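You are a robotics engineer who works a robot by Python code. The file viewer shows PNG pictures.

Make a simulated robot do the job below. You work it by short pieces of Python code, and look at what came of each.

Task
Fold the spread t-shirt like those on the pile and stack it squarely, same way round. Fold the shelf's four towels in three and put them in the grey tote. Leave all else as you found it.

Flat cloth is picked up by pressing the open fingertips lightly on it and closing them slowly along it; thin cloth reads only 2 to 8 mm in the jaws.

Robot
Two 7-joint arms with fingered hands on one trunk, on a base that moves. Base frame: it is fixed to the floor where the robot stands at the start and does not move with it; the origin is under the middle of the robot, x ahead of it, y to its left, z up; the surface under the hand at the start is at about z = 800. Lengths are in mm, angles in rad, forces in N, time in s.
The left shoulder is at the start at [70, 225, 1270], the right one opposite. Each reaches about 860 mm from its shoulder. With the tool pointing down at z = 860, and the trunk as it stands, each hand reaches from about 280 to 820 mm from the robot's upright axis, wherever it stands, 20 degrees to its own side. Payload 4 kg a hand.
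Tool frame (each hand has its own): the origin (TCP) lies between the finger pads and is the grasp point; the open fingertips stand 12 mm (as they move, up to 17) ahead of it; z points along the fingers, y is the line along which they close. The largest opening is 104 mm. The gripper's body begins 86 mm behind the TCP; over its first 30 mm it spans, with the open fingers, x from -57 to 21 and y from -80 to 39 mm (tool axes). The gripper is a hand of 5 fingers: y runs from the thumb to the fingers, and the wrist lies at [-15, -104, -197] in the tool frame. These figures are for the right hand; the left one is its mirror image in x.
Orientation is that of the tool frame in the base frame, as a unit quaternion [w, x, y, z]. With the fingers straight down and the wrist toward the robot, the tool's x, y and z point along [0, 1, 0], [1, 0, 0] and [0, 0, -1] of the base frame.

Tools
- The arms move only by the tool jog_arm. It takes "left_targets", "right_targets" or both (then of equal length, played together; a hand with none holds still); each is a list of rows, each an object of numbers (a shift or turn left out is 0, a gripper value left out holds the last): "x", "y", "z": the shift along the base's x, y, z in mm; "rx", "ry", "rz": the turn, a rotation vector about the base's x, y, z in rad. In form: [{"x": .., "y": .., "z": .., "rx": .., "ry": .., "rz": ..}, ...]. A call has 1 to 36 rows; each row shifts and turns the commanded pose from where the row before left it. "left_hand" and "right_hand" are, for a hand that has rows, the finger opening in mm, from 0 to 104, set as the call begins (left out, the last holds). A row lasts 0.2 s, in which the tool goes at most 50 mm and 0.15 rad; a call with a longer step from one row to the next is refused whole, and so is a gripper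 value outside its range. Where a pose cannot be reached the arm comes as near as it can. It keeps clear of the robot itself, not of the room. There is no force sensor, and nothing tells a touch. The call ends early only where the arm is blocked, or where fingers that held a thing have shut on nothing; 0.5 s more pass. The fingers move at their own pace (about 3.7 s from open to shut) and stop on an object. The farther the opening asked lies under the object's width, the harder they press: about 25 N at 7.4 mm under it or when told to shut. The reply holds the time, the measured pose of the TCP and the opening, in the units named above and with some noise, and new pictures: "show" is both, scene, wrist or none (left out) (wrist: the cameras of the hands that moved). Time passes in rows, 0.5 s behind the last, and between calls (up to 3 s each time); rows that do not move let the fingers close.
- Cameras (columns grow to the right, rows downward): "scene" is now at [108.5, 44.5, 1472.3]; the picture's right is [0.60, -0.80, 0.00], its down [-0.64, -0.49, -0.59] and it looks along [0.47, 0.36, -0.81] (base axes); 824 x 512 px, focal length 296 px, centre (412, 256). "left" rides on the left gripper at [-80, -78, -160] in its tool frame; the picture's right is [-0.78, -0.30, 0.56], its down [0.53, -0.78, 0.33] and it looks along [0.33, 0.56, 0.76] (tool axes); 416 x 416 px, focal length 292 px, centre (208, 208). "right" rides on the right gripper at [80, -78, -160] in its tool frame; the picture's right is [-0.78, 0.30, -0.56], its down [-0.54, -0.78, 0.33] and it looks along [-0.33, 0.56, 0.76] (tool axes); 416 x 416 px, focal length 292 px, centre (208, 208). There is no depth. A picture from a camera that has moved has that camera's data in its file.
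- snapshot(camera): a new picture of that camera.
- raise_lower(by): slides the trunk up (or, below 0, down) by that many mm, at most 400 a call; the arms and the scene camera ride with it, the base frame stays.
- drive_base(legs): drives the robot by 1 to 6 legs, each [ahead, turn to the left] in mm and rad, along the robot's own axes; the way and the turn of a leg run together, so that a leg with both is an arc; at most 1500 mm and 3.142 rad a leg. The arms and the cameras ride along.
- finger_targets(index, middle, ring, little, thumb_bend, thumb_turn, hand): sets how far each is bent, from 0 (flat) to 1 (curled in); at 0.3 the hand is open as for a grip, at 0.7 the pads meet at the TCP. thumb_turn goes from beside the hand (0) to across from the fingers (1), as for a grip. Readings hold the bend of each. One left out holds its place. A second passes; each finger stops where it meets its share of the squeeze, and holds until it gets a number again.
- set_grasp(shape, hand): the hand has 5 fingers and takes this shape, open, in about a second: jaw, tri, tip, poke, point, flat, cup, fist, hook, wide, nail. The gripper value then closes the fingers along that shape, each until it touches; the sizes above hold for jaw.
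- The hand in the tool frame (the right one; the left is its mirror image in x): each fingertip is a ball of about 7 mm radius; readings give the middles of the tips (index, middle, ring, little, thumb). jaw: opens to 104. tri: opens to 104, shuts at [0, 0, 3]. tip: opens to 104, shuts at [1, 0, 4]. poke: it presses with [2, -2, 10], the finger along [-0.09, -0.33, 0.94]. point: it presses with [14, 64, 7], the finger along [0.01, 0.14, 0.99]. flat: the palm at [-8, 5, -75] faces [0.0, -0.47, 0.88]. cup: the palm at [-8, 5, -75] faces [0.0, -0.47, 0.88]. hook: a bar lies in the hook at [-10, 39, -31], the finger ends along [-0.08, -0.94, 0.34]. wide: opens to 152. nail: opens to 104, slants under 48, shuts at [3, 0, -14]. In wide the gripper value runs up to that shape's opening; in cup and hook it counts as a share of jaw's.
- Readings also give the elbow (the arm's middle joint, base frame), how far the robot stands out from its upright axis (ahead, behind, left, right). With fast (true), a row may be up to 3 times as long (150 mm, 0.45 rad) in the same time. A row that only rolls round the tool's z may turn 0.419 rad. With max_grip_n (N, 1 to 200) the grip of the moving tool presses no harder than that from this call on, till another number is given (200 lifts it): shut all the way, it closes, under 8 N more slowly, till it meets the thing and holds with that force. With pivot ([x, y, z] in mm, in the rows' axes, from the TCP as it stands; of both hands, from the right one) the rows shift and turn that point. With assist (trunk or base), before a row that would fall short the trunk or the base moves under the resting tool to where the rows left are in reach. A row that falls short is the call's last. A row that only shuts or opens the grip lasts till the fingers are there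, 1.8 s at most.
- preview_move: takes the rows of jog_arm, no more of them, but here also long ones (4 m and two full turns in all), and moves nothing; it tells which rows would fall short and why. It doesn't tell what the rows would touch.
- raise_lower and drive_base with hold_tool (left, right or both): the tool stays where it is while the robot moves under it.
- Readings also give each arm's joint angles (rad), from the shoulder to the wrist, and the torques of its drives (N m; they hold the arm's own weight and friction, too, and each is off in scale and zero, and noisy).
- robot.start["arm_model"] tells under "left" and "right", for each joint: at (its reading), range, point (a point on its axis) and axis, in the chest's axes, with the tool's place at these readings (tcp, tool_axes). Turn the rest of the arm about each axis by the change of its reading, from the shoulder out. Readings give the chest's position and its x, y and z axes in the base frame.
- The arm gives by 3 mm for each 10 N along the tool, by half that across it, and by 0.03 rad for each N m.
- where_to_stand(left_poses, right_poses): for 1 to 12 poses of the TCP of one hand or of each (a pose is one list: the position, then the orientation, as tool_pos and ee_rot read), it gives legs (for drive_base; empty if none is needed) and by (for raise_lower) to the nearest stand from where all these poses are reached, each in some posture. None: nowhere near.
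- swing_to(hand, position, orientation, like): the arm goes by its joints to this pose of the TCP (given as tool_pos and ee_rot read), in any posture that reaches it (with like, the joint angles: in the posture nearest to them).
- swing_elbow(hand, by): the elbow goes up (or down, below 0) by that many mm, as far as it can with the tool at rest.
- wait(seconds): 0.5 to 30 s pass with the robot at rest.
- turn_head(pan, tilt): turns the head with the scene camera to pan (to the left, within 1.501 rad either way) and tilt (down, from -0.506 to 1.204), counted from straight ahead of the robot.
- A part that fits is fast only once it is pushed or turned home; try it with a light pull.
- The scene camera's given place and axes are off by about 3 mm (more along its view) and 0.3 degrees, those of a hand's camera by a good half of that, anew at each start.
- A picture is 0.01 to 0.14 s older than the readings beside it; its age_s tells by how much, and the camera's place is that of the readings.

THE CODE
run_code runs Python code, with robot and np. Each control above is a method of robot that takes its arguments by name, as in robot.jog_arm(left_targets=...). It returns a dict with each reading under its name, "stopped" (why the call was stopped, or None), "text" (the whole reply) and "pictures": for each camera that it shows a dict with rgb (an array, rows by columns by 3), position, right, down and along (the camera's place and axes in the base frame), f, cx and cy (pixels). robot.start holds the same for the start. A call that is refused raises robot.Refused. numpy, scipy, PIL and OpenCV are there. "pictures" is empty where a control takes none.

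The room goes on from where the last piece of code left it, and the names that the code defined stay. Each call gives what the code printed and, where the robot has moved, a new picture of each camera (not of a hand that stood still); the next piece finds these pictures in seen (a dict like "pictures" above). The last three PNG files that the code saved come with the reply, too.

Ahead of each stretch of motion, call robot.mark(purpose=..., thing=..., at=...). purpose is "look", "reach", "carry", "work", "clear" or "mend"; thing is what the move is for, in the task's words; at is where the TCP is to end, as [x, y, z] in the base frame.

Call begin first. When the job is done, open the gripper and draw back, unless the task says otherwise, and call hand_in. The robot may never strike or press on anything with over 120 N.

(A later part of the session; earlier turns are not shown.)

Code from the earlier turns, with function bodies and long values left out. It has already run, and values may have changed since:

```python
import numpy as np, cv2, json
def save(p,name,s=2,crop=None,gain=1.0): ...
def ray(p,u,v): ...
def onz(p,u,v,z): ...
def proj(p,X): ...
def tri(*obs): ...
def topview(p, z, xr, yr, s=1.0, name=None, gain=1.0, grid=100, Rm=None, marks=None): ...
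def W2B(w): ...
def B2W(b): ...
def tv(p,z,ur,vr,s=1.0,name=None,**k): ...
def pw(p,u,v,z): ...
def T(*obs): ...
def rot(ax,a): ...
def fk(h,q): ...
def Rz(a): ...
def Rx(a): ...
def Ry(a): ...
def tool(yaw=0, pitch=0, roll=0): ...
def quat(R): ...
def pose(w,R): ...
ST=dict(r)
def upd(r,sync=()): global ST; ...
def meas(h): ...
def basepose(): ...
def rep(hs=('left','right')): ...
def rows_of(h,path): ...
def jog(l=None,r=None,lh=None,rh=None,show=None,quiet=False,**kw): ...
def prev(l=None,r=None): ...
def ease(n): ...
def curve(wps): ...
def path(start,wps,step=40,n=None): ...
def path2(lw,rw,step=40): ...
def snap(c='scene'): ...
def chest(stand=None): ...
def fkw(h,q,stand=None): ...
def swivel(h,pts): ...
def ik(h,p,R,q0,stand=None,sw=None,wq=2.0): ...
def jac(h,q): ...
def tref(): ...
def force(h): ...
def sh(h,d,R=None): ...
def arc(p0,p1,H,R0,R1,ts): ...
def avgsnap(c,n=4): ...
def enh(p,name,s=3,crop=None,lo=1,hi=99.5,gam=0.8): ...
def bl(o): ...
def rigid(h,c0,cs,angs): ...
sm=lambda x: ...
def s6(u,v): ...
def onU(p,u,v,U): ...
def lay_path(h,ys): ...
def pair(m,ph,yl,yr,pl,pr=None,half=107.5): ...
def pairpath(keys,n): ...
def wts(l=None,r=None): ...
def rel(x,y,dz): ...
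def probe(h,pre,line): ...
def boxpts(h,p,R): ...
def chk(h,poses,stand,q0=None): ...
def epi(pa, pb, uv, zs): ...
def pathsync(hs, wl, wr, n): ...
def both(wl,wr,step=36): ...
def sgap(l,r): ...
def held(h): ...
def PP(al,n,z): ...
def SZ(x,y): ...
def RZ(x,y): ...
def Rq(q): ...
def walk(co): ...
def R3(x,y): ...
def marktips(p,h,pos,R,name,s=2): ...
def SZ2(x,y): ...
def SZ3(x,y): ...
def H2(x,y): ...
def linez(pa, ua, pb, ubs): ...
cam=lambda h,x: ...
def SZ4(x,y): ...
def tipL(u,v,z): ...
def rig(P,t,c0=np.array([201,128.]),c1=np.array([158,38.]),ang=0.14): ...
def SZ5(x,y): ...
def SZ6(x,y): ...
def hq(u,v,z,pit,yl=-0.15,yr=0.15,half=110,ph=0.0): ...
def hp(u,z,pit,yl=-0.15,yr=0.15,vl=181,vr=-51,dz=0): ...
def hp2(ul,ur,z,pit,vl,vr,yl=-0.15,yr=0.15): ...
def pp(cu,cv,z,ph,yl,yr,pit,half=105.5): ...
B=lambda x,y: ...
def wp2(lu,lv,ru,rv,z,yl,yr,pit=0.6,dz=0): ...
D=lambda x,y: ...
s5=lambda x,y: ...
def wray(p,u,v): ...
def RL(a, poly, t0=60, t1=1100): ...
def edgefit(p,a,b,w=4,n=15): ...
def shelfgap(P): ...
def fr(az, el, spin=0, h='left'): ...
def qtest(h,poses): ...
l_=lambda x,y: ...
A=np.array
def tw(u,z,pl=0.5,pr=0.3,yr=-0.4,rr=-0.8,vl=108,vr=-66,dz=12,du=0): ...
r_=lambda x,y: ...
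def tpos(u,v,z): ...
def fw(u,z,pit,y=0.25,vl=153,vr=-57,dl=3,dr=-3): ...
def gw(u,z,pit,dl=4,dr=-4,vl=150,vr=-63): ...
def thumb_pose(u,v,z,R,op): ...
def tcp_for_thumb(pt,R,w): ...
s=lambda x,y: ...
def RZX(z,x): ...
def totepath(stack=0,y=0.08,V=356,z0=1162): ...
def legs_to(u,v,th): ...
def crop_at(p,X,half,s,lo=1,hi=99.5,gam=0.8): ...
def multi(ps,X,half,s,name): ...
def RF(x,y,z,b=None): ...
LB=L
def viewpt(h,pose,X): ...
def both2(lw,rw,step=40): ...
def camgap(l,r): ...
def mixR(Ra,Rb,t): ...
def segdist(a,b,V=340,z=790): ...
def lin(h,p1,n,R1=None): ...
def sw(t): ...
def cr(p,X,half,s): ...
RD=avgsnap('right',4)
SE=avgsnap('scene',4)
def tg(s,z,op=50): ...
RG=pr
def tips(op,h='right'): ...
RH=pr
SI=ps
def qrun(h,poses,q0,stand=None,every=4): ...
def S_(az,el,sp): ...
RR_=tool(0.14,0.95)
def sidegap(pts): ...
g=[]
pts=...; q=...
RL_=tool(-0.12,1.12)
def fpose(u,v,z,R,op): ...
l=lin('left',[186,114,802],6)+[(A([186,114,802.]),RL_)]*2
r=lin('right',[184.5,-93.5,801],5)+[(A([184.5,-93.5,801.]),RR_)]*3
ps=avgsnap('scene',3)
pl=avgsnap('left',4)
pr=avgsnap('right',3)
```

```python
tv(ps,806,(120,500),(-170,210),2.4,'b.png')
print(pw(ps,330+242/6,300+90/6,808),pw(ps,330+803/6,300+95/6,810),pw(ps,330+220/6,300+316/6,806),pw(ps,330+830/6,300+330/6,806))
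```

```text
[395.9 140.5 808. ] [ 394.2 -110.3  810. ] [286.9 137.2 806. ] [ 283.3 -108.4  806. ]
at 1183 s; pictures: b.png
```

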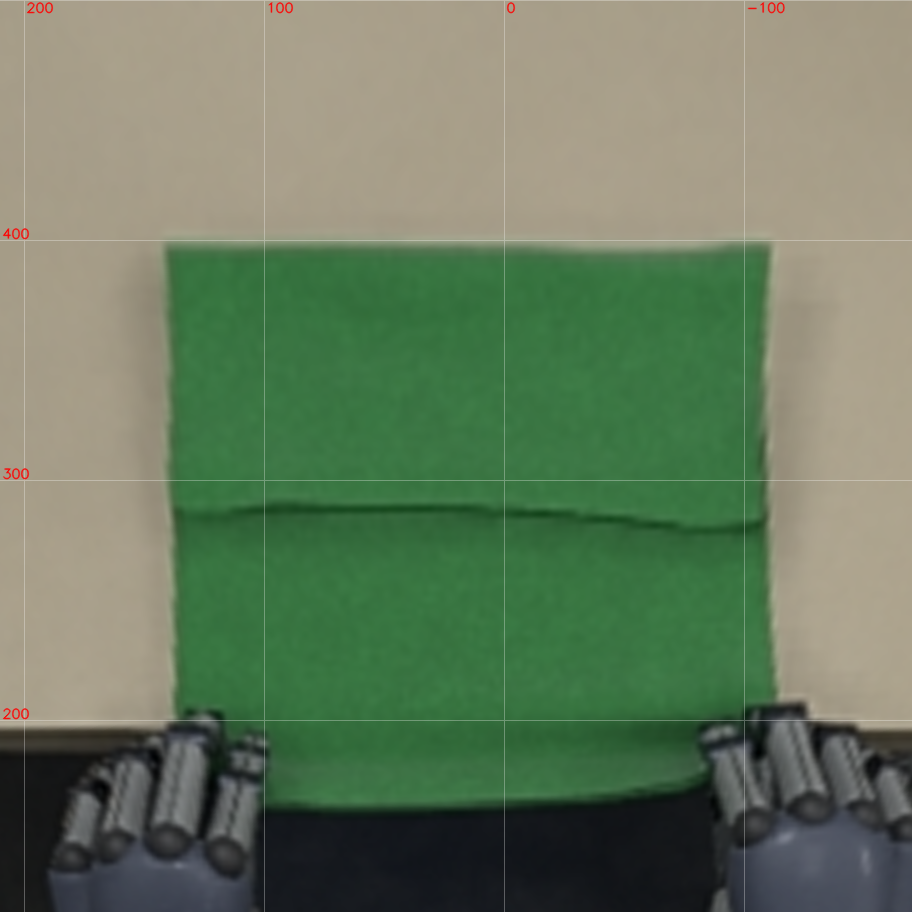

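```python
arc=[(190,836,1.0,.15),(212,874,.82,.2),(254,892,.56,.25),(304,884,.28,.27),(340,856,.08,.27),(356,832,-.05,.27)]
lw=[(A([u,114+5*i/5,z],float),tool(-y,p_)) for i,(u,z,p_,y) in enumerate(arc)]
rw=[(A([u+1,-93.5+5*i/5,z],float),tool(y,min(p_,0.92-0.12*i))) for i,(u,z,p_,y) in enumerate(arc)]
l,r=both(lw,rw,26);print(len(l),camgap(l,r));o=prev(l,r)
if 'every row' in o['text']:
    robot.mark(purpose='work',thing='green towel (second fold)',at=list(W2B([356,15,832])))
    o=jog(l=l,r=r)
    ps=avgsnap('scene',3);pl=avgsnap('left',3);pr=avgsnap('right',2);save(pr,'a.png',2);enh(pl,'c.png',2);tv(ps,810,(180,480),(-170,210),2.4,'b.png')
```

```text
13 91
every row is in reach
left fingertips at the last pose, as now bent (base frame): [[288.0, 242.0, 828.0], [288.0, 259.0, 826.0], [279.0, 275.0, 832.0], [279.0, 291.0, 844.0], [275.0, 245.0, 829.0]]
right fingertips at the last pose, as now bent (base frame): [[370.0, 72.0, 826.0], [378.0, 54.0, 828.0], [384.0, 39.0, 831.0], [396.0, 28.0, 843.0], [363.0, 59.0, 829.0]]
t 1186.3 stop None base [-2.1037e+02  2.5100e+01  1.0000e-02] chest z 1248.5
  left [356.4 118.  832.3] err [ 0.4 -1.   0.3] [0.004 0.003 0.004] w 0.0 elb [  7. 305. 959.] q [ 0.43  0.2  -0.52  1.61  0.23 -1.31  0.27] tq [11.3 -0.2  2.8  6.6 -0.5  0.5 -0.1]
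  right [357.  -89.3 831.2] err [-0.  -0.8 -0.8] [0.002 0.001 0.001] w 0.0 elb [  72. -368. 1054.] q [ 0.79  0.59 -1.15  1.64  0.55 -1.08  0.77] tq [10.7  2.8  6.8  2.4 -0.5  0.4 -0.2]
at 1186 s; pictures: scene, right, left, a.png, c.png, b.png
```

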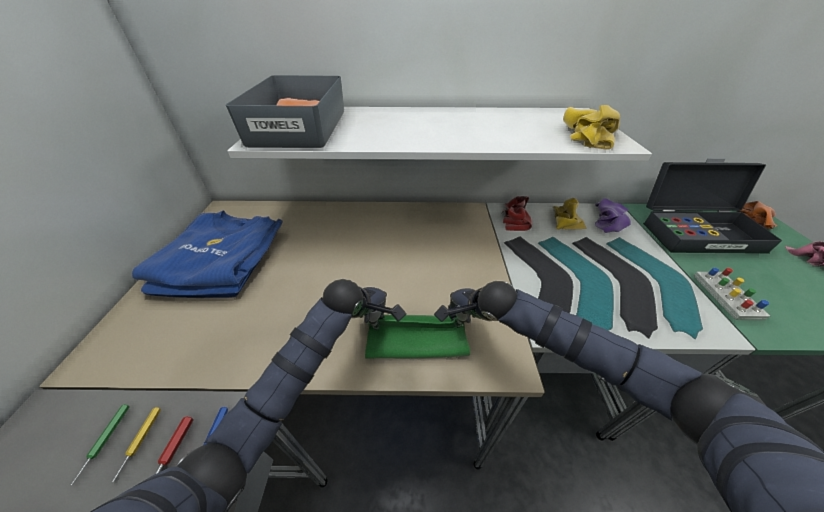

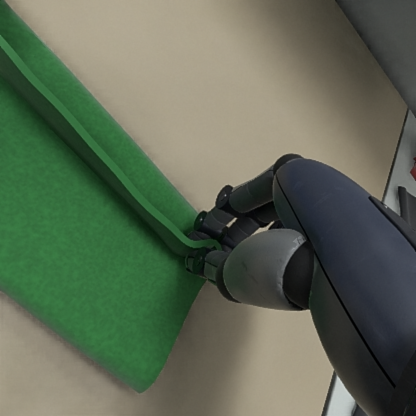

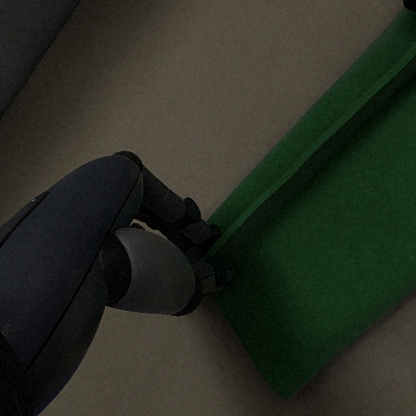

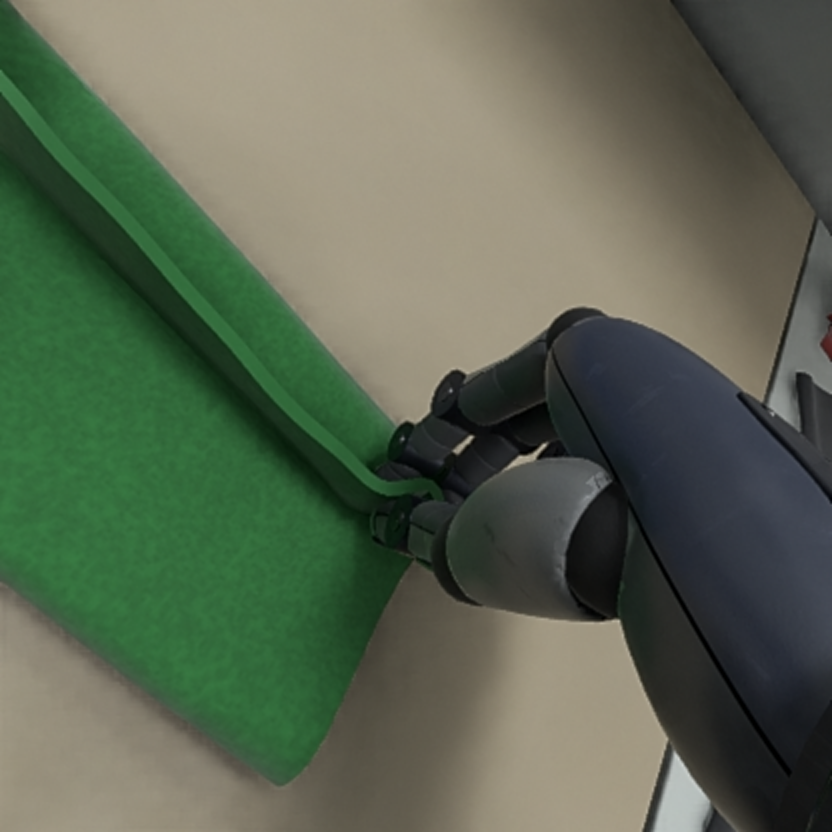

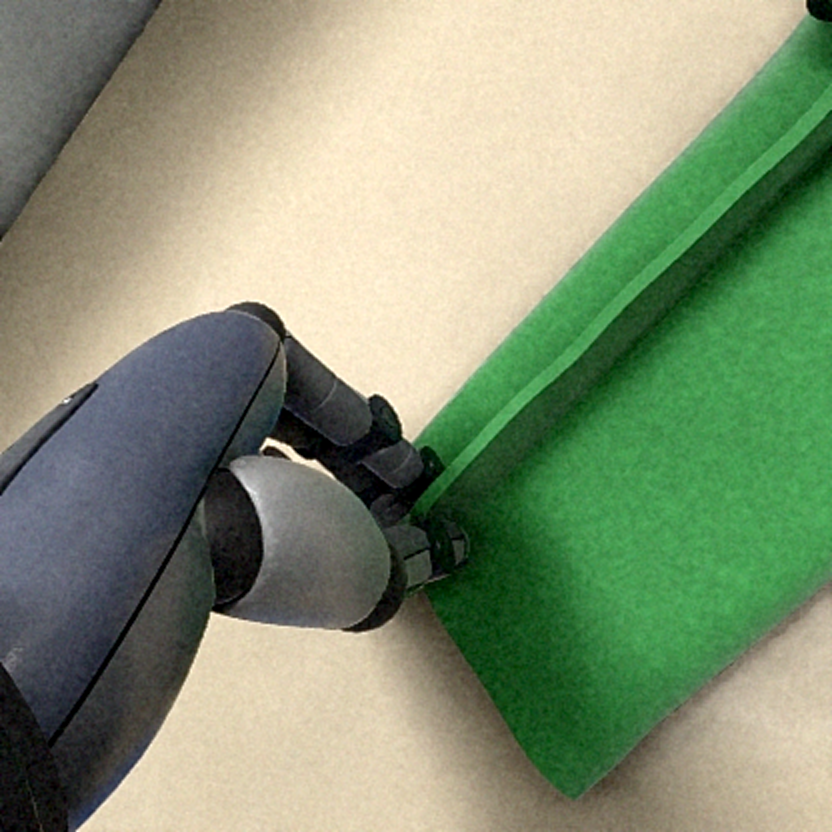

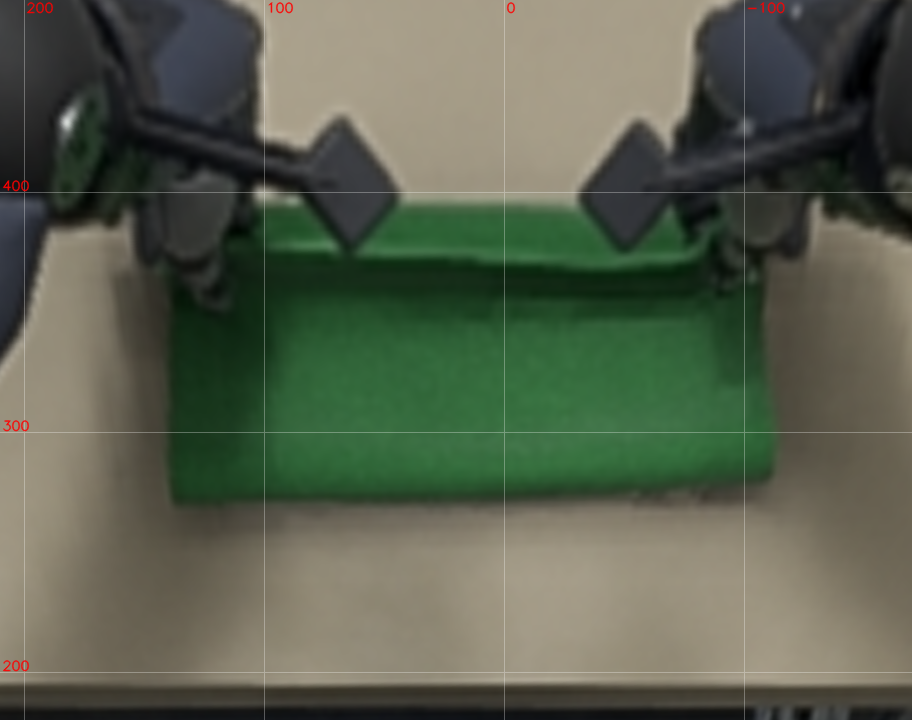

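```python
Rl=tool(-0.27,-0.05);Rr=tool(0.27,-0.05)
o=jog(l=[(A([361,120,831.]),Rl),(A([364,120,830.]),Rl)],r=[(A([358,-89,831.]),Rr),(A([359,-89,830.]),Rr)],quiet=True)
robot.mark(purpose='clear',thing='green towel hem',at=list(W2B([425,15,860])))
l=[(A([364,120,830.]),Rl)]*3+[(A([u,120,z],float),Rl) for u,z in [(374,831),(388,832),(404,836),(420,846),(428,866)]]
r=[(A([359,-89,830.]),Rr)]*3+[(A([u,v,z],float),Rr) for u,v,z in [(370,-89,831),(385,-89,832),(401,-90,836),(417,-94,846),(424,-104,866)]]
o=jog(l=l,r=r,lh=26,rh=26)
ps=avgsnap('scene',3);pl=avgsnap('left',3);pr=avgsnap('right',2);save(pr,'a.png',2);enh(pl,'c.png',2);tv(ps,812,(180,480),(-170,210),2.4,'b.png')
```

```text
t 1189.9 stop None base [-2.1037e+02  2.5100e+01  1.0000e-02] chest z 1248.4
  left [428.3 119.7 865.8] err [ 0.3 -0.3 -0.2] [0.004 0.004 0.004] w 28.2 elb [  76.  307. 1008.] q [ 0.69  0.21 -0.62  1.35  0.38 -1.25  0.28] tq [15.  -0.4  3.6  6.3 -0.3  0.7  0. ]
  right [ 424.4 -105.3  864.9] err [ 0.4 -1.3 -1.1] [0.002 0.001 0.001] w 27.8 elb [ 103. -350. 1077.] q [ 0.92  0.53 -1.11  1.42  0.7  -1.06  0.58] tq [12.3  1.   7.   2.8 -0.4  0.7 -0. ]
at 1190 s; pictures: scene, right, left, a.png, c.png, b.png
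```

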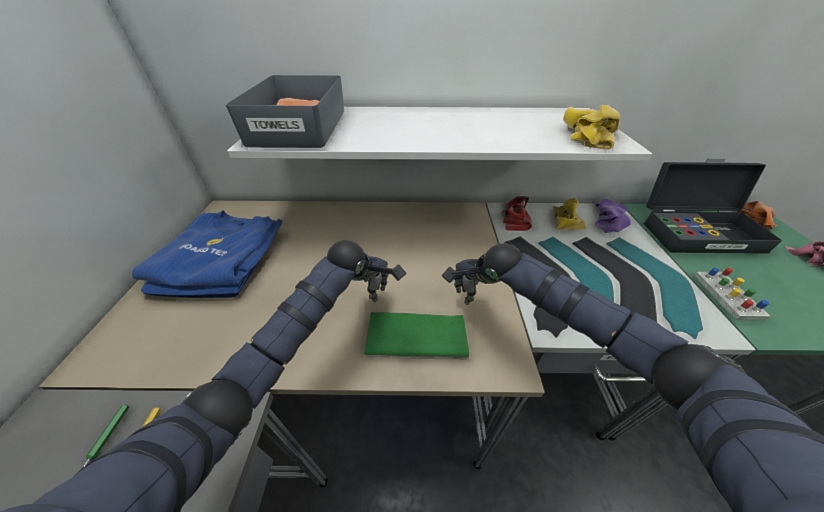

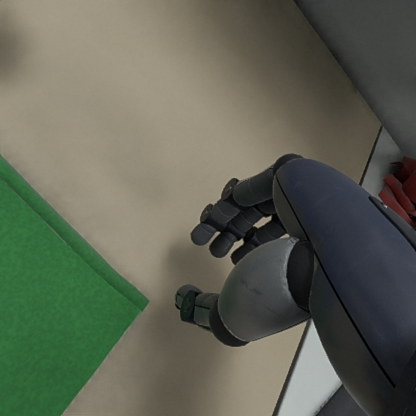

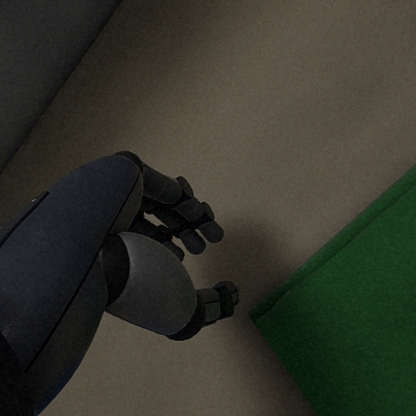

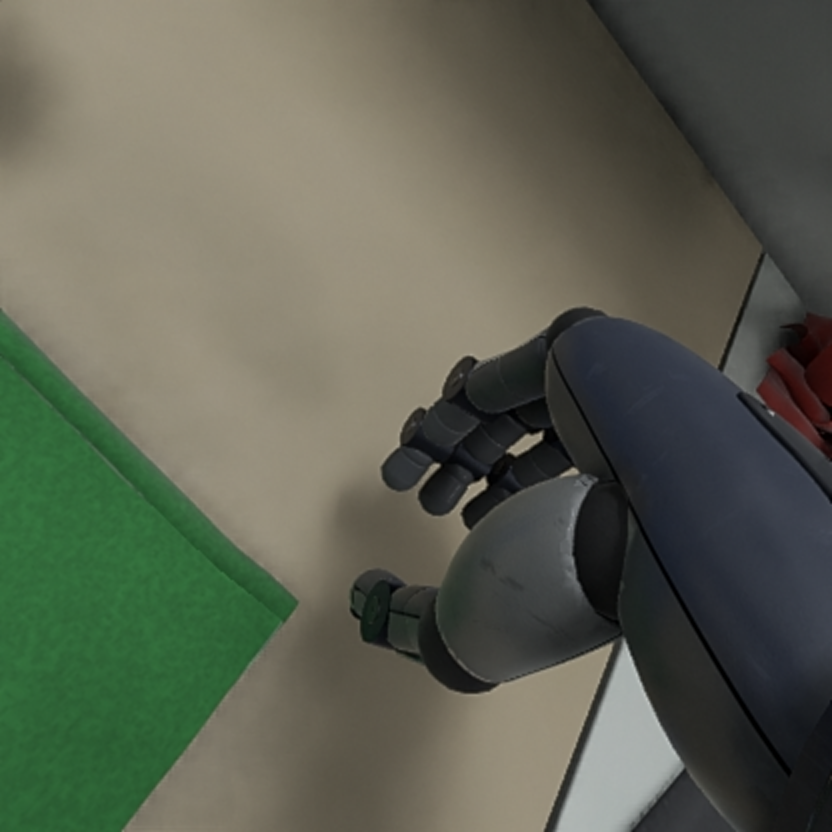

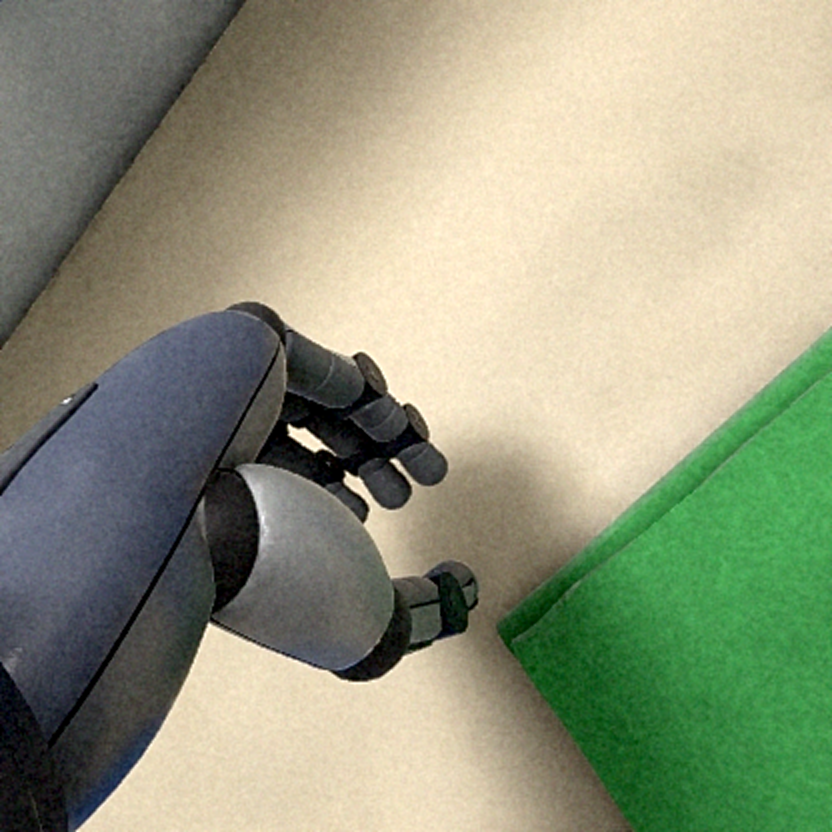

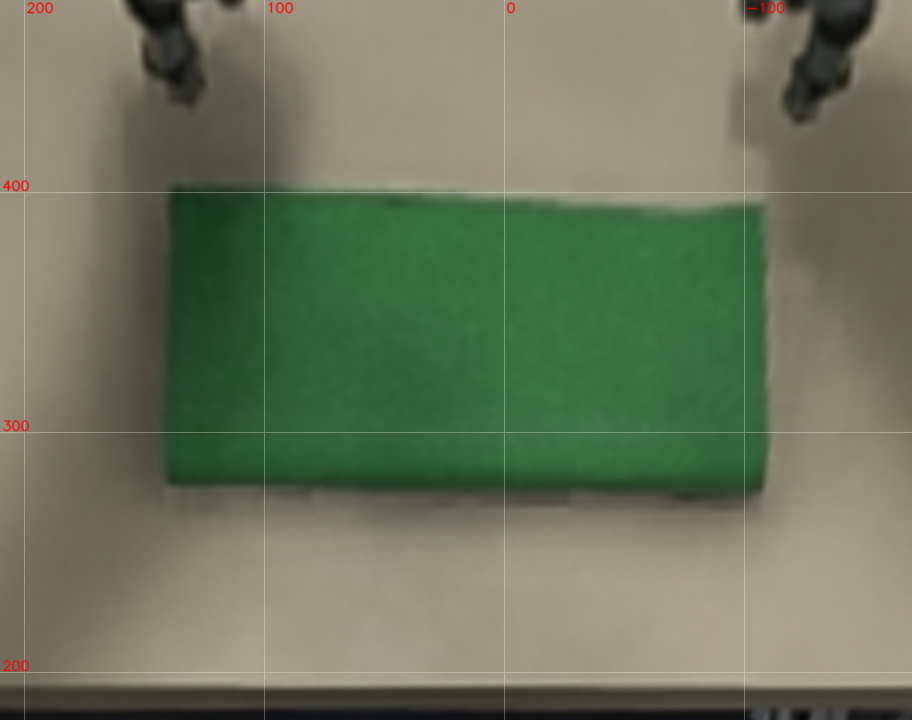

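```python
Y=A([720,-490,1195.])
enh(SI,'a.png',12,(568,210,650,288),gam=0.8);enh(RD,'b.png',12,(268,88,345,168),gam=0.8);enh(LB,'c.png',9,(295,48,416,135),gam=0.8)
```

```text
at 1190 s; pictures: a.png, b.png, c.png
```

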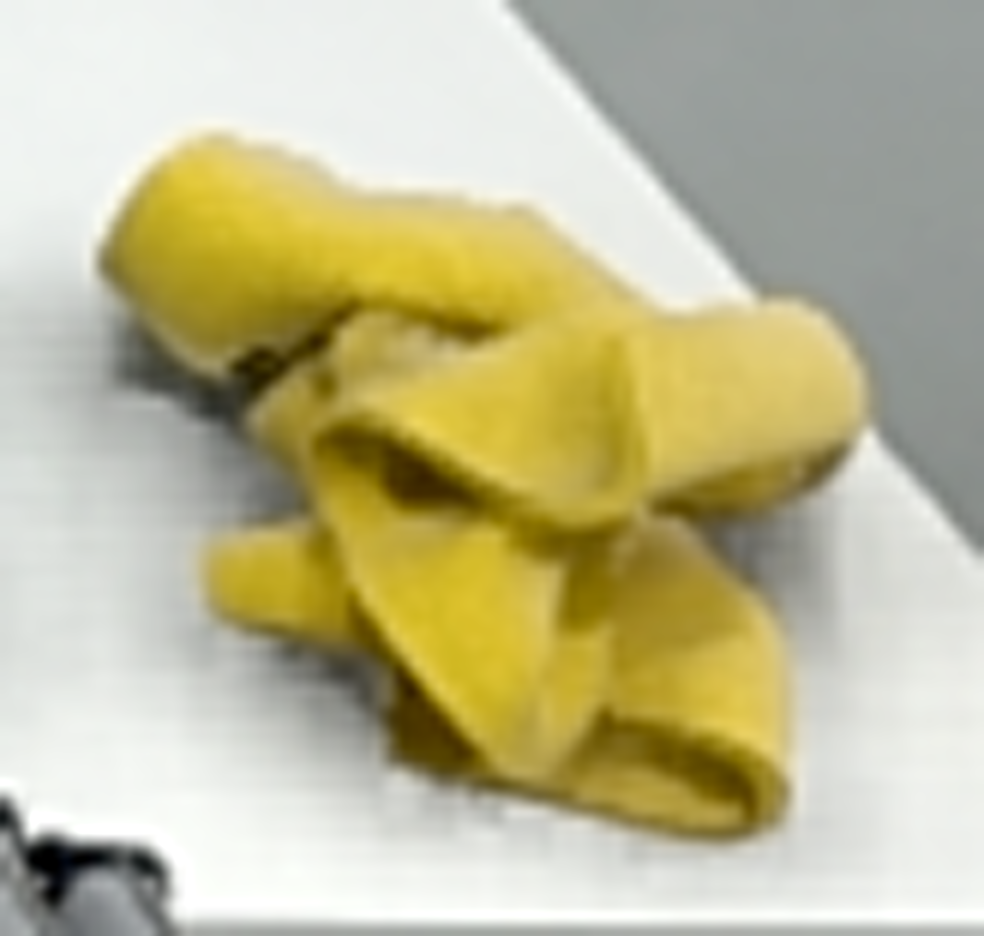

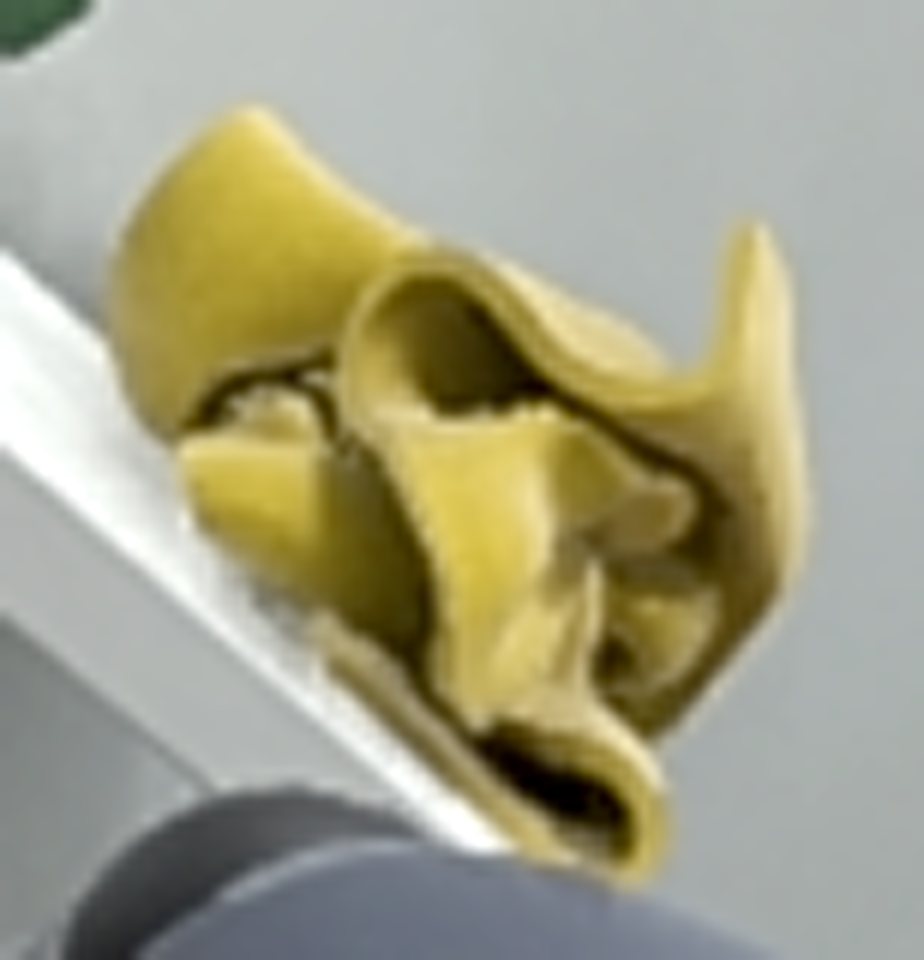

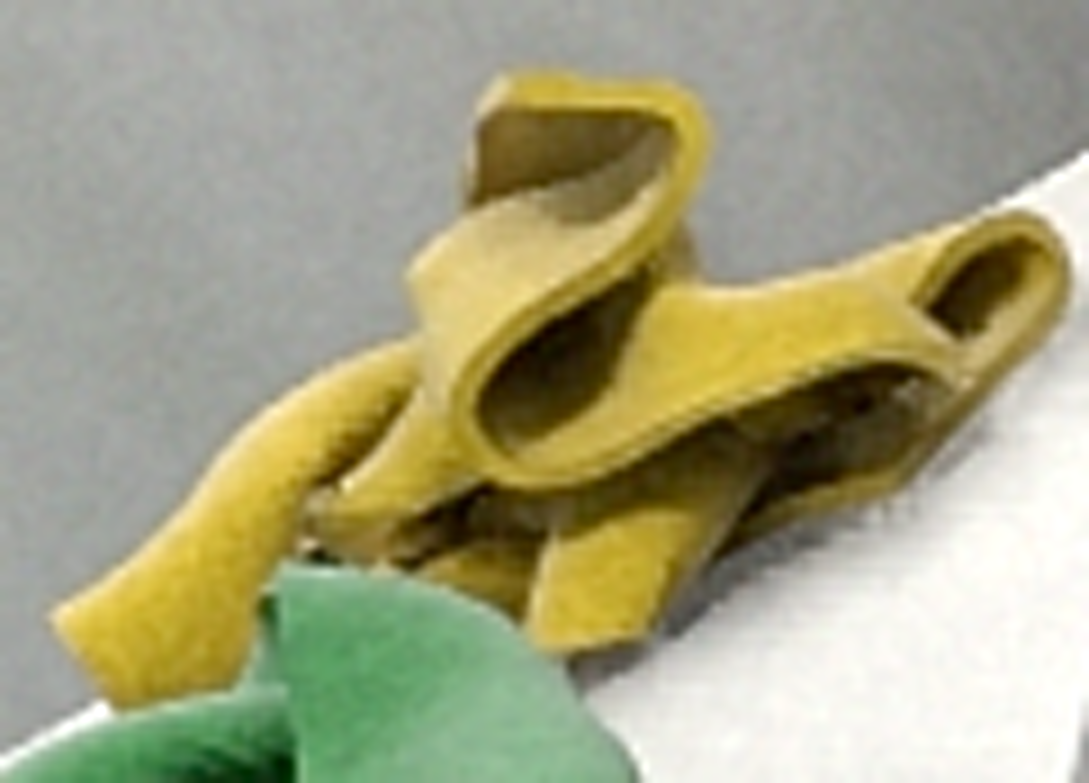

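```python
lb=lambda x,y:(LB,295+x/9,48+y/9);si=lambda x,y:(SI,568+x/12,210+y/12);rd=lambda x,y:(RD,268+x/12,88+y/12)
print('top corner',T(lb(497,92),si(622,335)),T(lb(497,92),rd(750,225)))
print('front corner',T(lb(890,485),si(392,760)),T(lb(890,485),rd(322,640)))
poly=[si(x,y) for x,y in [(622,335),(640,400),(645,470),(625,515),(570,528),(500,500),(430,450),(370,418),(325,425),(312,470),(345,560),(400,650),(460,730),(510,775)]]
E=[]
for x,y in [(497,92),(580,92),(660,98),(698,130),(680,200),(620,272),(540,320),(475,380),(462,430),(510,475),(600,465),(700,410),(800,370),(880,355),(945,378)]:
    X,e=RL(lb(x,y),poly,450,800);E.append(X);print((x,y),X,e)
enh(RH,'a.png',7,(235,305,350,405),gam=0.8);enh(SE,'b.png',16,(535,165,600,222),gam=0.8);enh(RG,'c.png',10,(170,190,250,285),gam=0.8)
```

```text
top corner (array([ 688. , -416.7, 1251.1]), [3.1, 3.1]) (array([ 690. , -415.2, 1252.2]), [1.2, 1.2])
front corner (array([ 664.3, -402.9, 1163.8]), [2.3, 2.3]) (array([ 664.6, -396.9, 1165.9]), [1.3, 1.3])
(497, 92) [ 690. -416. 1253.] 2.9
(580, 92) [ 680. -418. 1245.] 0.0
(660, 98) [ 651. -347. 1248.] 0.0
(698, 130) [ 670. -423. 1229.] 0.0
(680, 200) [ 669. -396. 1225.] 0.0
(620, 272) [ 697. -445. 1211.] 0.0
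(540, 320) [ 715. -454. 1209.] 0.0
(475, 380) [ 734. -464. 1204.] 0.0
(462, 430) [ 744. -474. 1194.] 0.1
(510, 475) [ 720. -419. 1194.] 0.0
(600, 465) [ 697. -393. 1194.] 0.0
(700, 410) [ 679. -389. 1195.] 0.0
(800, 370) [ 665. -391. 1193.] 0.1
(880, 355) [ 657. -396. 1187.] 0.0
(945, 378) [ 654. -409. 1176.] 0.0
at 1190 s; pictures: a.png, b.png, c.png
```

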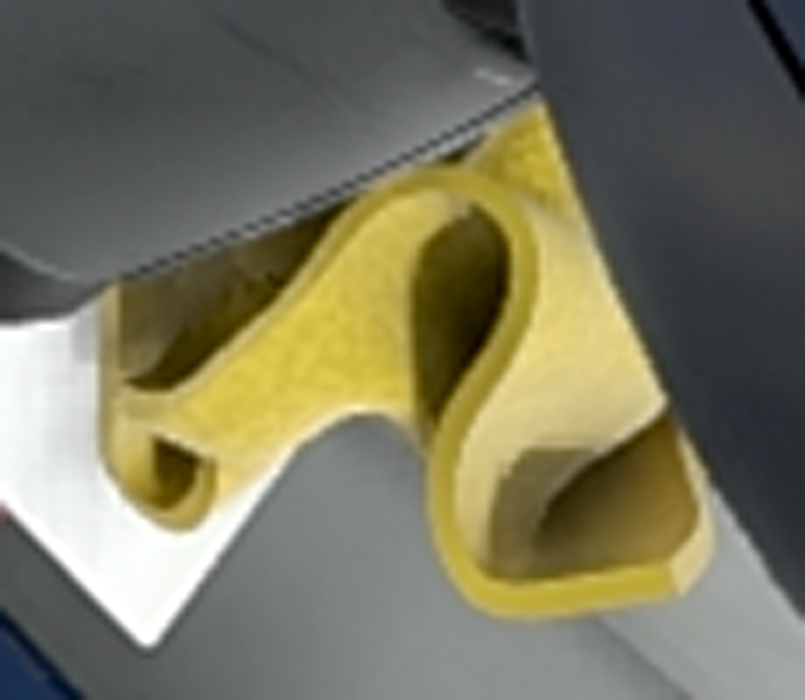

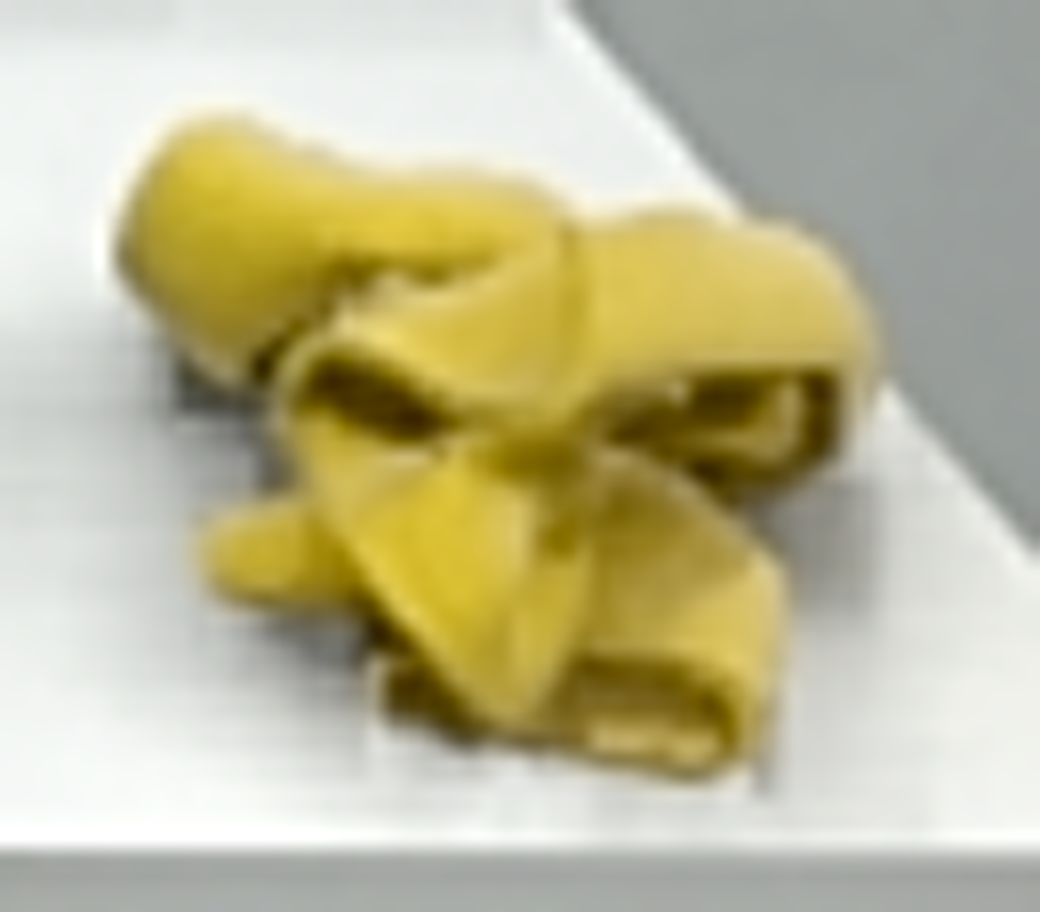

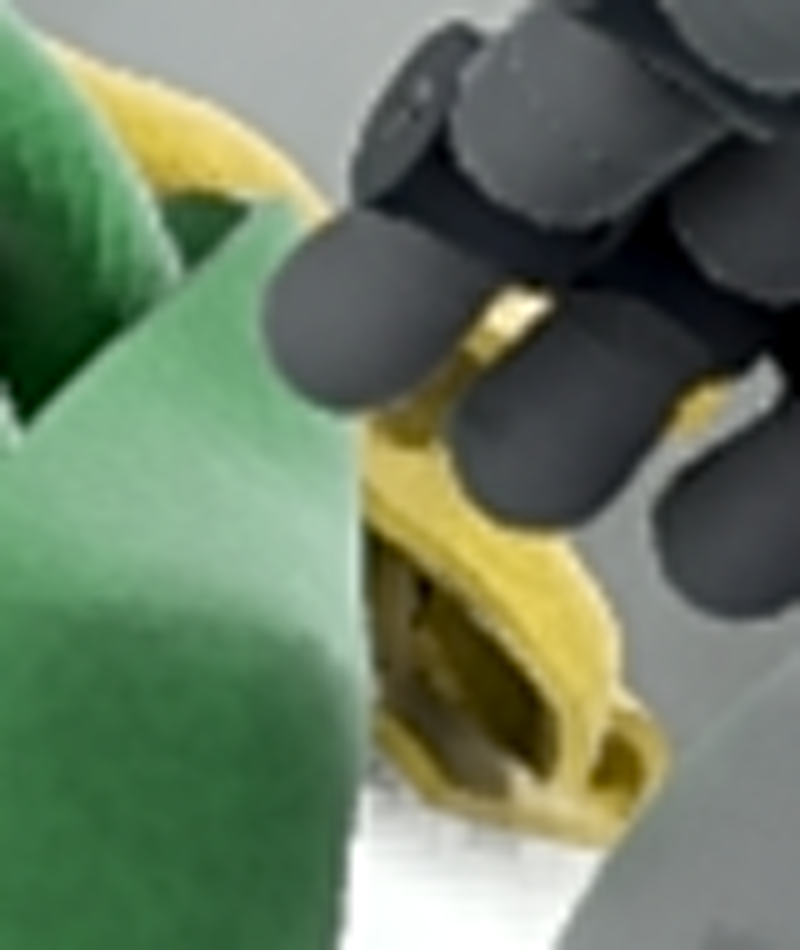

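```python
rh_=lambda x,y:(RH,235+x/7,305+y/7)
print('top corner',T(rh_(680,585),lb(497,92),rd(750,225),si(622,335)))
segs=[([(680,585),(600,592),(500,598),(460,560),(445,480)],[(622,335),(640,400),(645,470),(625,515),(570,528),(500,500)]),
      ([(465,400),(510,335),(522,250)],[(570,528),(500,500),(430,450),(370,418),(325,425)]),
      ([(450,182)],[(345,415),(318,435),(312,470)]),
      ([(345,228),(280,310),(215,368),(150,402)],[(312,470),(345,560),(400,650),(460,730),(510,775),(560,760)])]
E=[]
for a,b in segs:
    for x,y in a:
        X,e=RL(rh_(x,y),[si(*q) for q in b],250,560);E.append(X);print((x,y),X,e)
E=np.array(E);print(np.linalg.norm(np.diff(E,axis=0),axis=1).sum())
print('loop',T(rh_(175,520),si(775,800)),T(rh_(200,460),si(700,730)))
print('other edge');poly=[rh_(*q) for q in [(680,585),(705,540),(700,470),(670,400)]]
for x,y in [(735,260),(718,320),(705,380)]: print(RL(rd(x,y),poly,450,800))
```

```text
top corner (array([ 686.9, -414.3, 1251.9]), [1.2, 3.0, 1.7, 3.4])
(680, 585) [ 686. -416. 1253.] 1.6
(600, 592) [ 678. -418. 1245.] 0.0
(500, 598) [ 668. -420. 1234.] 0.1
(460, 560) [ 669. -422. 1226.] 0.1
(445, 480) [ 678. -430. 1216.] 0.1
(465, 400) [ 684. -398. 1220.] 0.0
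(510, 335) [ 694. -387. 1222.] 0.2
(522, 250) [ 708. -397. 1214.] 1.5
(450, 182) [ 709. -392. 1201.] 0.1
(345, 228) [ 693. -393. 1193.] 0.0
(280, 310) [ 676. -391. 1193.] 0.0
(215, 368) [ 663. -394. 1189.] 0.0
(150, 402) [ 653. -402. 1182.] 0.0
194.7451933692885
loop (array([ 643.6, -459.8, 1175.9]), [2.7, 2.7]) (array([ 655.2, -449.8, 1178.6]), [0.1, 0.1])
other edge
(array([ 701., -425., 1247.]), 0.0)
(array([ 709., -436., 1240.]), 0.1)
(array([ 714., -446., 1233.]), 0.8)
at 1190 s; pictures: none, as the robot has not moved
```

```python
Ky=A([686,-415,1252.]);Rt=(A([560,-400,1350.]),tool(0.2,0.5));print(viewpt('right',Rt,Ky))
az=-1.60;d=A([np.cos(az),np.sin(az),0]);P0=A([341,140,0.])+106*d;Rp=tool(az,0.0)
lw=[(A([395,100,885.]),tool(-0.9,0.0)),(A([P0[0]+4,P0[1]+8,866.]),tool(az+0.08,0.0)),(A([P0[0],P0[1],845.]),tool(az,0.01))]
rw=[(A([385,-230,940.]),tool(0.25,0.2)),(A([330,-340,1050.]),tool(0.22,0.4)),(Rt[0]-A([264,0,190]),Rt[1])]
l,r=both(lw,rw,42);print(len(l),camgap(l,r));o=prev(l,r)
if 'every row' in o['text']:
    robot.mark(purpose='reach',thing='folded green towel',at=list(W2B([P0[0],P0[1],820])))
    o=jog(l=l,r=r,lh=85);print(np.array(ST['left_fingertips']).round(1))
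```

```text
(np.float64(178.0), np.float64(257.0), np.float64(347.0))
14 121
every row is in reach
left fingertips at the last pose, as now bent (base frame): [[300.0, 142.0, 841.0], [316.0, 148.0, 841.0], [332.0, 154.0, 845.0], [347.0, 158.0, 857.0], [291.0, 182.0, 842.0]]
right fingertips at the last pose, as now bent (base frame): [[441.0, -238.0, 1165.0], [451.0, -252.0, 1165.0], [459.0, -266.0, 1169.0], [464.0, -282.0, 1180.0], [414.0, -264.0, 1146.0]]
t 1193.2 stop None base [-2.1037e+02  2.5100e+01  1.0000e-02] chest z 1248.6
  left [338.5  33.1 845. ] err [ 0.5 -0.9 -0. ] [ 0.001 -0.004  0.004] w 84.0 elb [  92.  303. 1023.] q [ 0.76  0.2  -0.77  1.2   1.18 -1.33 -1.04] tq [14.7 -0.8  4.   5.8  0.6  0.4  0. ]
  right [ 296.9 -401.8 1158.5] err [ 0.9 -1.8 -1.5] [ 0.004 -0.003  0.001] w 27.8 elb [-182. -518. 1336.] q [ 0.65  1.92 -0.75  2.08  1.5  -0.24  0.3 ] tq [ 4.4  8.7  8.  -1.  -0.1  1.1 -0.1]
[[ -5.8  49.1   4.3]
 [ 11.3  50.2   3.6]
 [ 28.1  49.8   0. ]
 [ 43.   50.  -16.1]
 [ -0.2 -50.8   3.3]]
at 1193 s; pictures: scene, right, left
```

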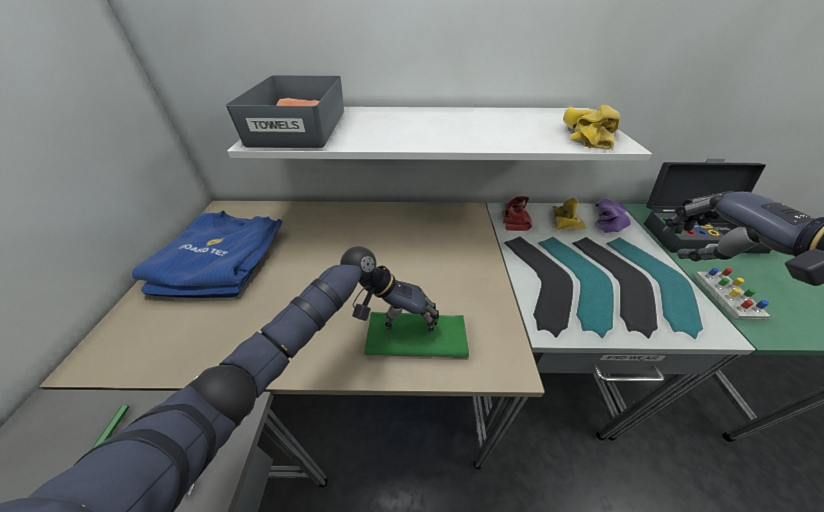

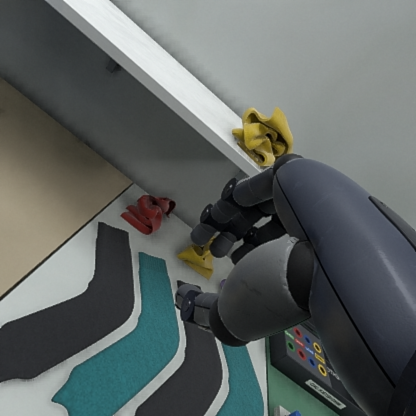

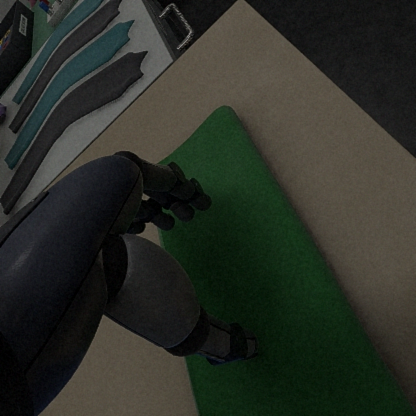

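```python
RJ=avgsnap('right',4)
zp=819.5
def sw(t): return (A([P0[0]+(267-P0[0])*t,P0[1]+(119-P0[1])*t,zp]),tool(az+(-0.03-az)*t,0.014))
l=[(A([P0[0],P0[1],830.]),tool(az,0.014)),(A([P0[0],P0[1],822.]),tool(az,0.014)),sw(0)]+[sw(t) for t in (0.02,0.06,0.12,0.19,0.27,0.35,0.43,0.51,0.59,0.67,0.75,0.82,0.89,0.94,0.98,1.0)]
o=prev(l)
if 'every row' in o['text']:
    robot.mark(purpose='work',thing='folded green towel (turn one end to the table edge)',at=list(W2B(sw(1)[0])))
    o=jog(l=l)
    p=avgsnap('scene',2);tv(p,812,(100,460),(-40,300),2.2,'b.png');enh(snap('left'),'c.png',2)
```

```text
every row is in reach
left fingertips at the last pose, as now bent (base frame): [[248.0, 226.0, 816.0], [243.0, 242.0, 816.0], [236.0, 258.0, 820.0], [231.0, 272.0, 836.0], [153.0, 195.0, 816.0]]
t 1197.5 stop None base [-2.1037e+02  2.5100e+01  1.0000e-02] chest z 1248.7
  left [267.5 118.3 820.8] err [ 0.5 -0.7  1.3] [-0.003  0.    -0.002] w 85.0 elb [-86. 303. 928.] q [ 0.12  0.2  -0.55  1.93 -0.1  -1.36  0.55] tq [ 5.8  0.5  0.9  5.1 -0.3  0.2 -0. ]
at 1198 s; pictures: scene, left, b.png, c.png
```

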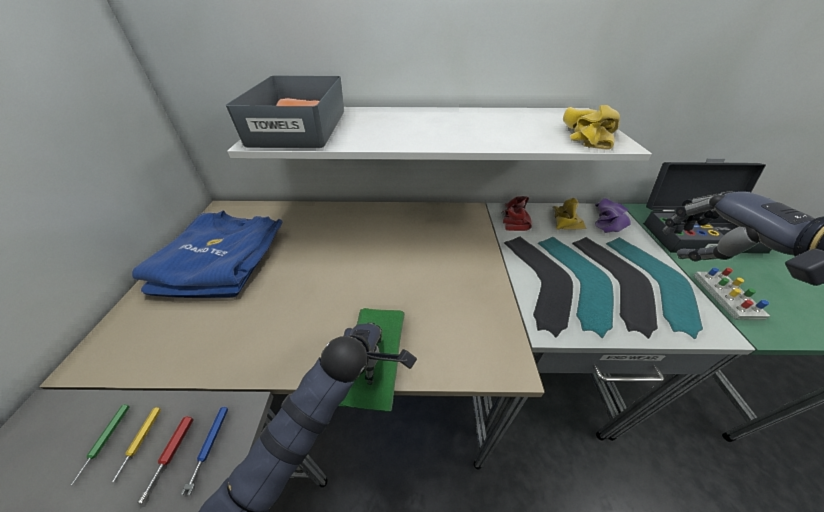

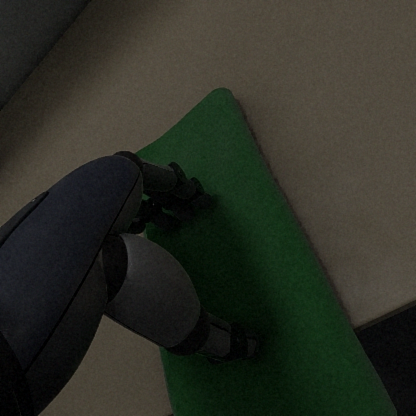

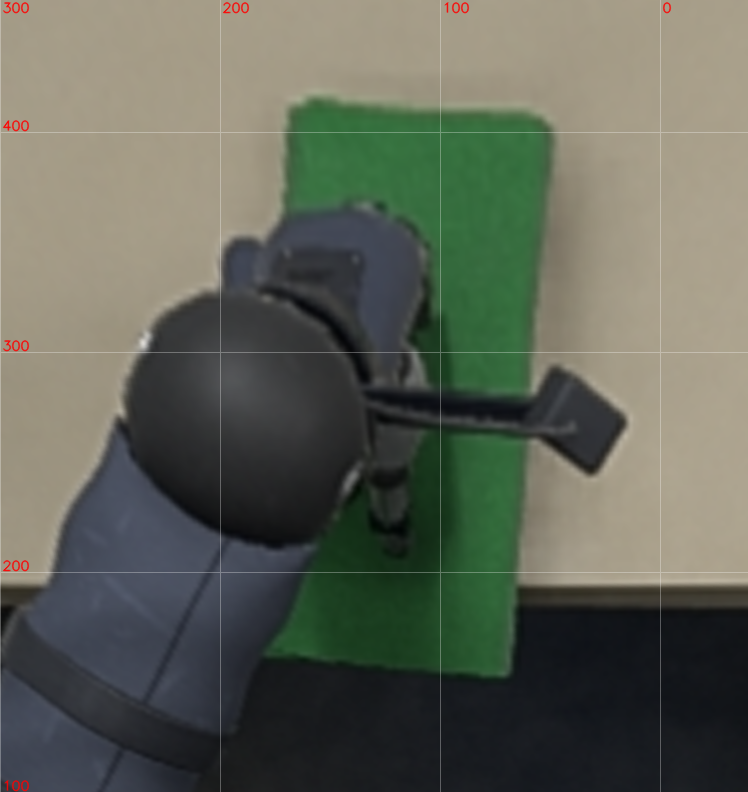

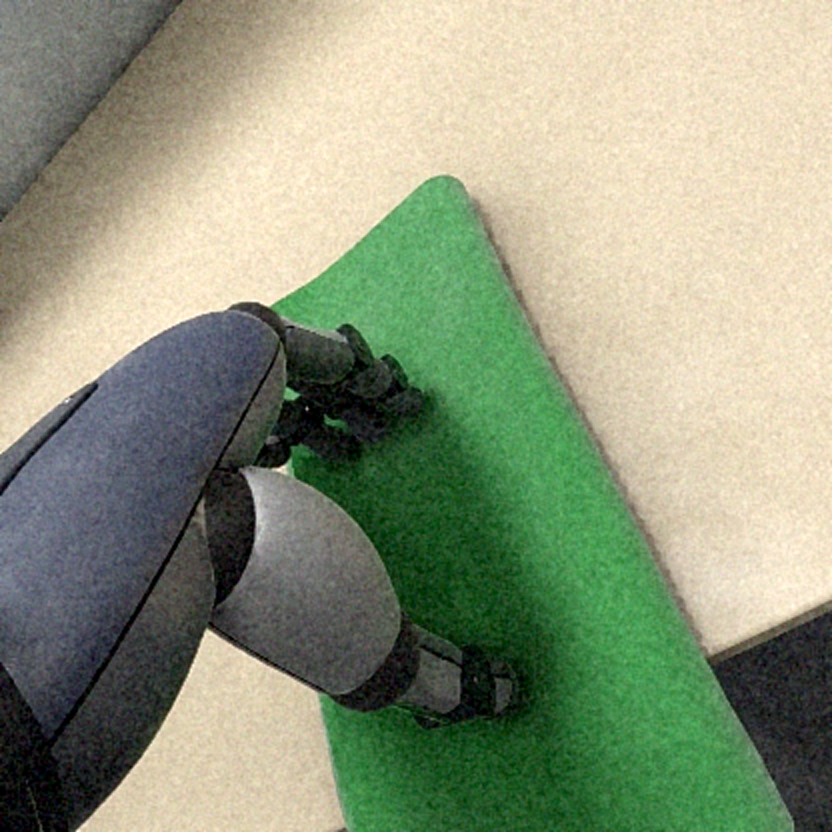

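```python
Rg=tool(-0.07,1.3)
l=[(A([267,119,831.]),tool(-0.03,0.02))]
l+=path(l[-1],[(A([255,120,856.]),tool(-0.03,0.12)),(A([205,122,880.]),tool(-0.04,0.5)),(A([140,126,858.]),tool(-0.07,1.0)),thumb_pose(120,130,757,Rg,66)],38)
q=np.array(ST['left_joint angles']);g=[]
for p_,R_ in l: q,e,pts=ik('left',p_,R_,q);g.append(sidegap(pts))
print(len(l),min(g));o=prev(l)
if 'every row' in o['text'] and min(g)>75:
    robot.mark(purpose='reach',thing='end of the folded green towel',at=list(W2B([183,126,806])))
    o=jog(l=l,lh=66)
    pl=avgsnap('left',6);ps=avgsnap('scene',3);enh(pl,'c.png',5,(170,180,350,350),gam=0.55);save(ps,'a.png',7,(310,350,430,440))
```

```text
13 96
every row is in reach
left fingertips at the last pose, as now bent (base frame): [[87.0, 169.0, 845.0], [81.0, 186.0, 845.0], [72.0, 200.0, 846.0], [53.0, 210.0, 850.0], [59.0, 166.0, 749.0]]
t 1200.6 stop None base [-2.1037e+02  2.5100e+01  1.0000e-02] chest z 1248.8
  left [128.8 129.2 797.7] err [ 0.1 -0.2  0. ] [-0.008  0.001  0.004] w 65.3 elb [-234.  349.  947.] q [-0.33  0.36 -0.85  1.43 -2.36 -1.28  2.46] tq [-1.   1.4  0.3  5.7 -0.6 -0.8 -0. ]
at 1201 s; pictures: scene, left, c.png, a.png
```

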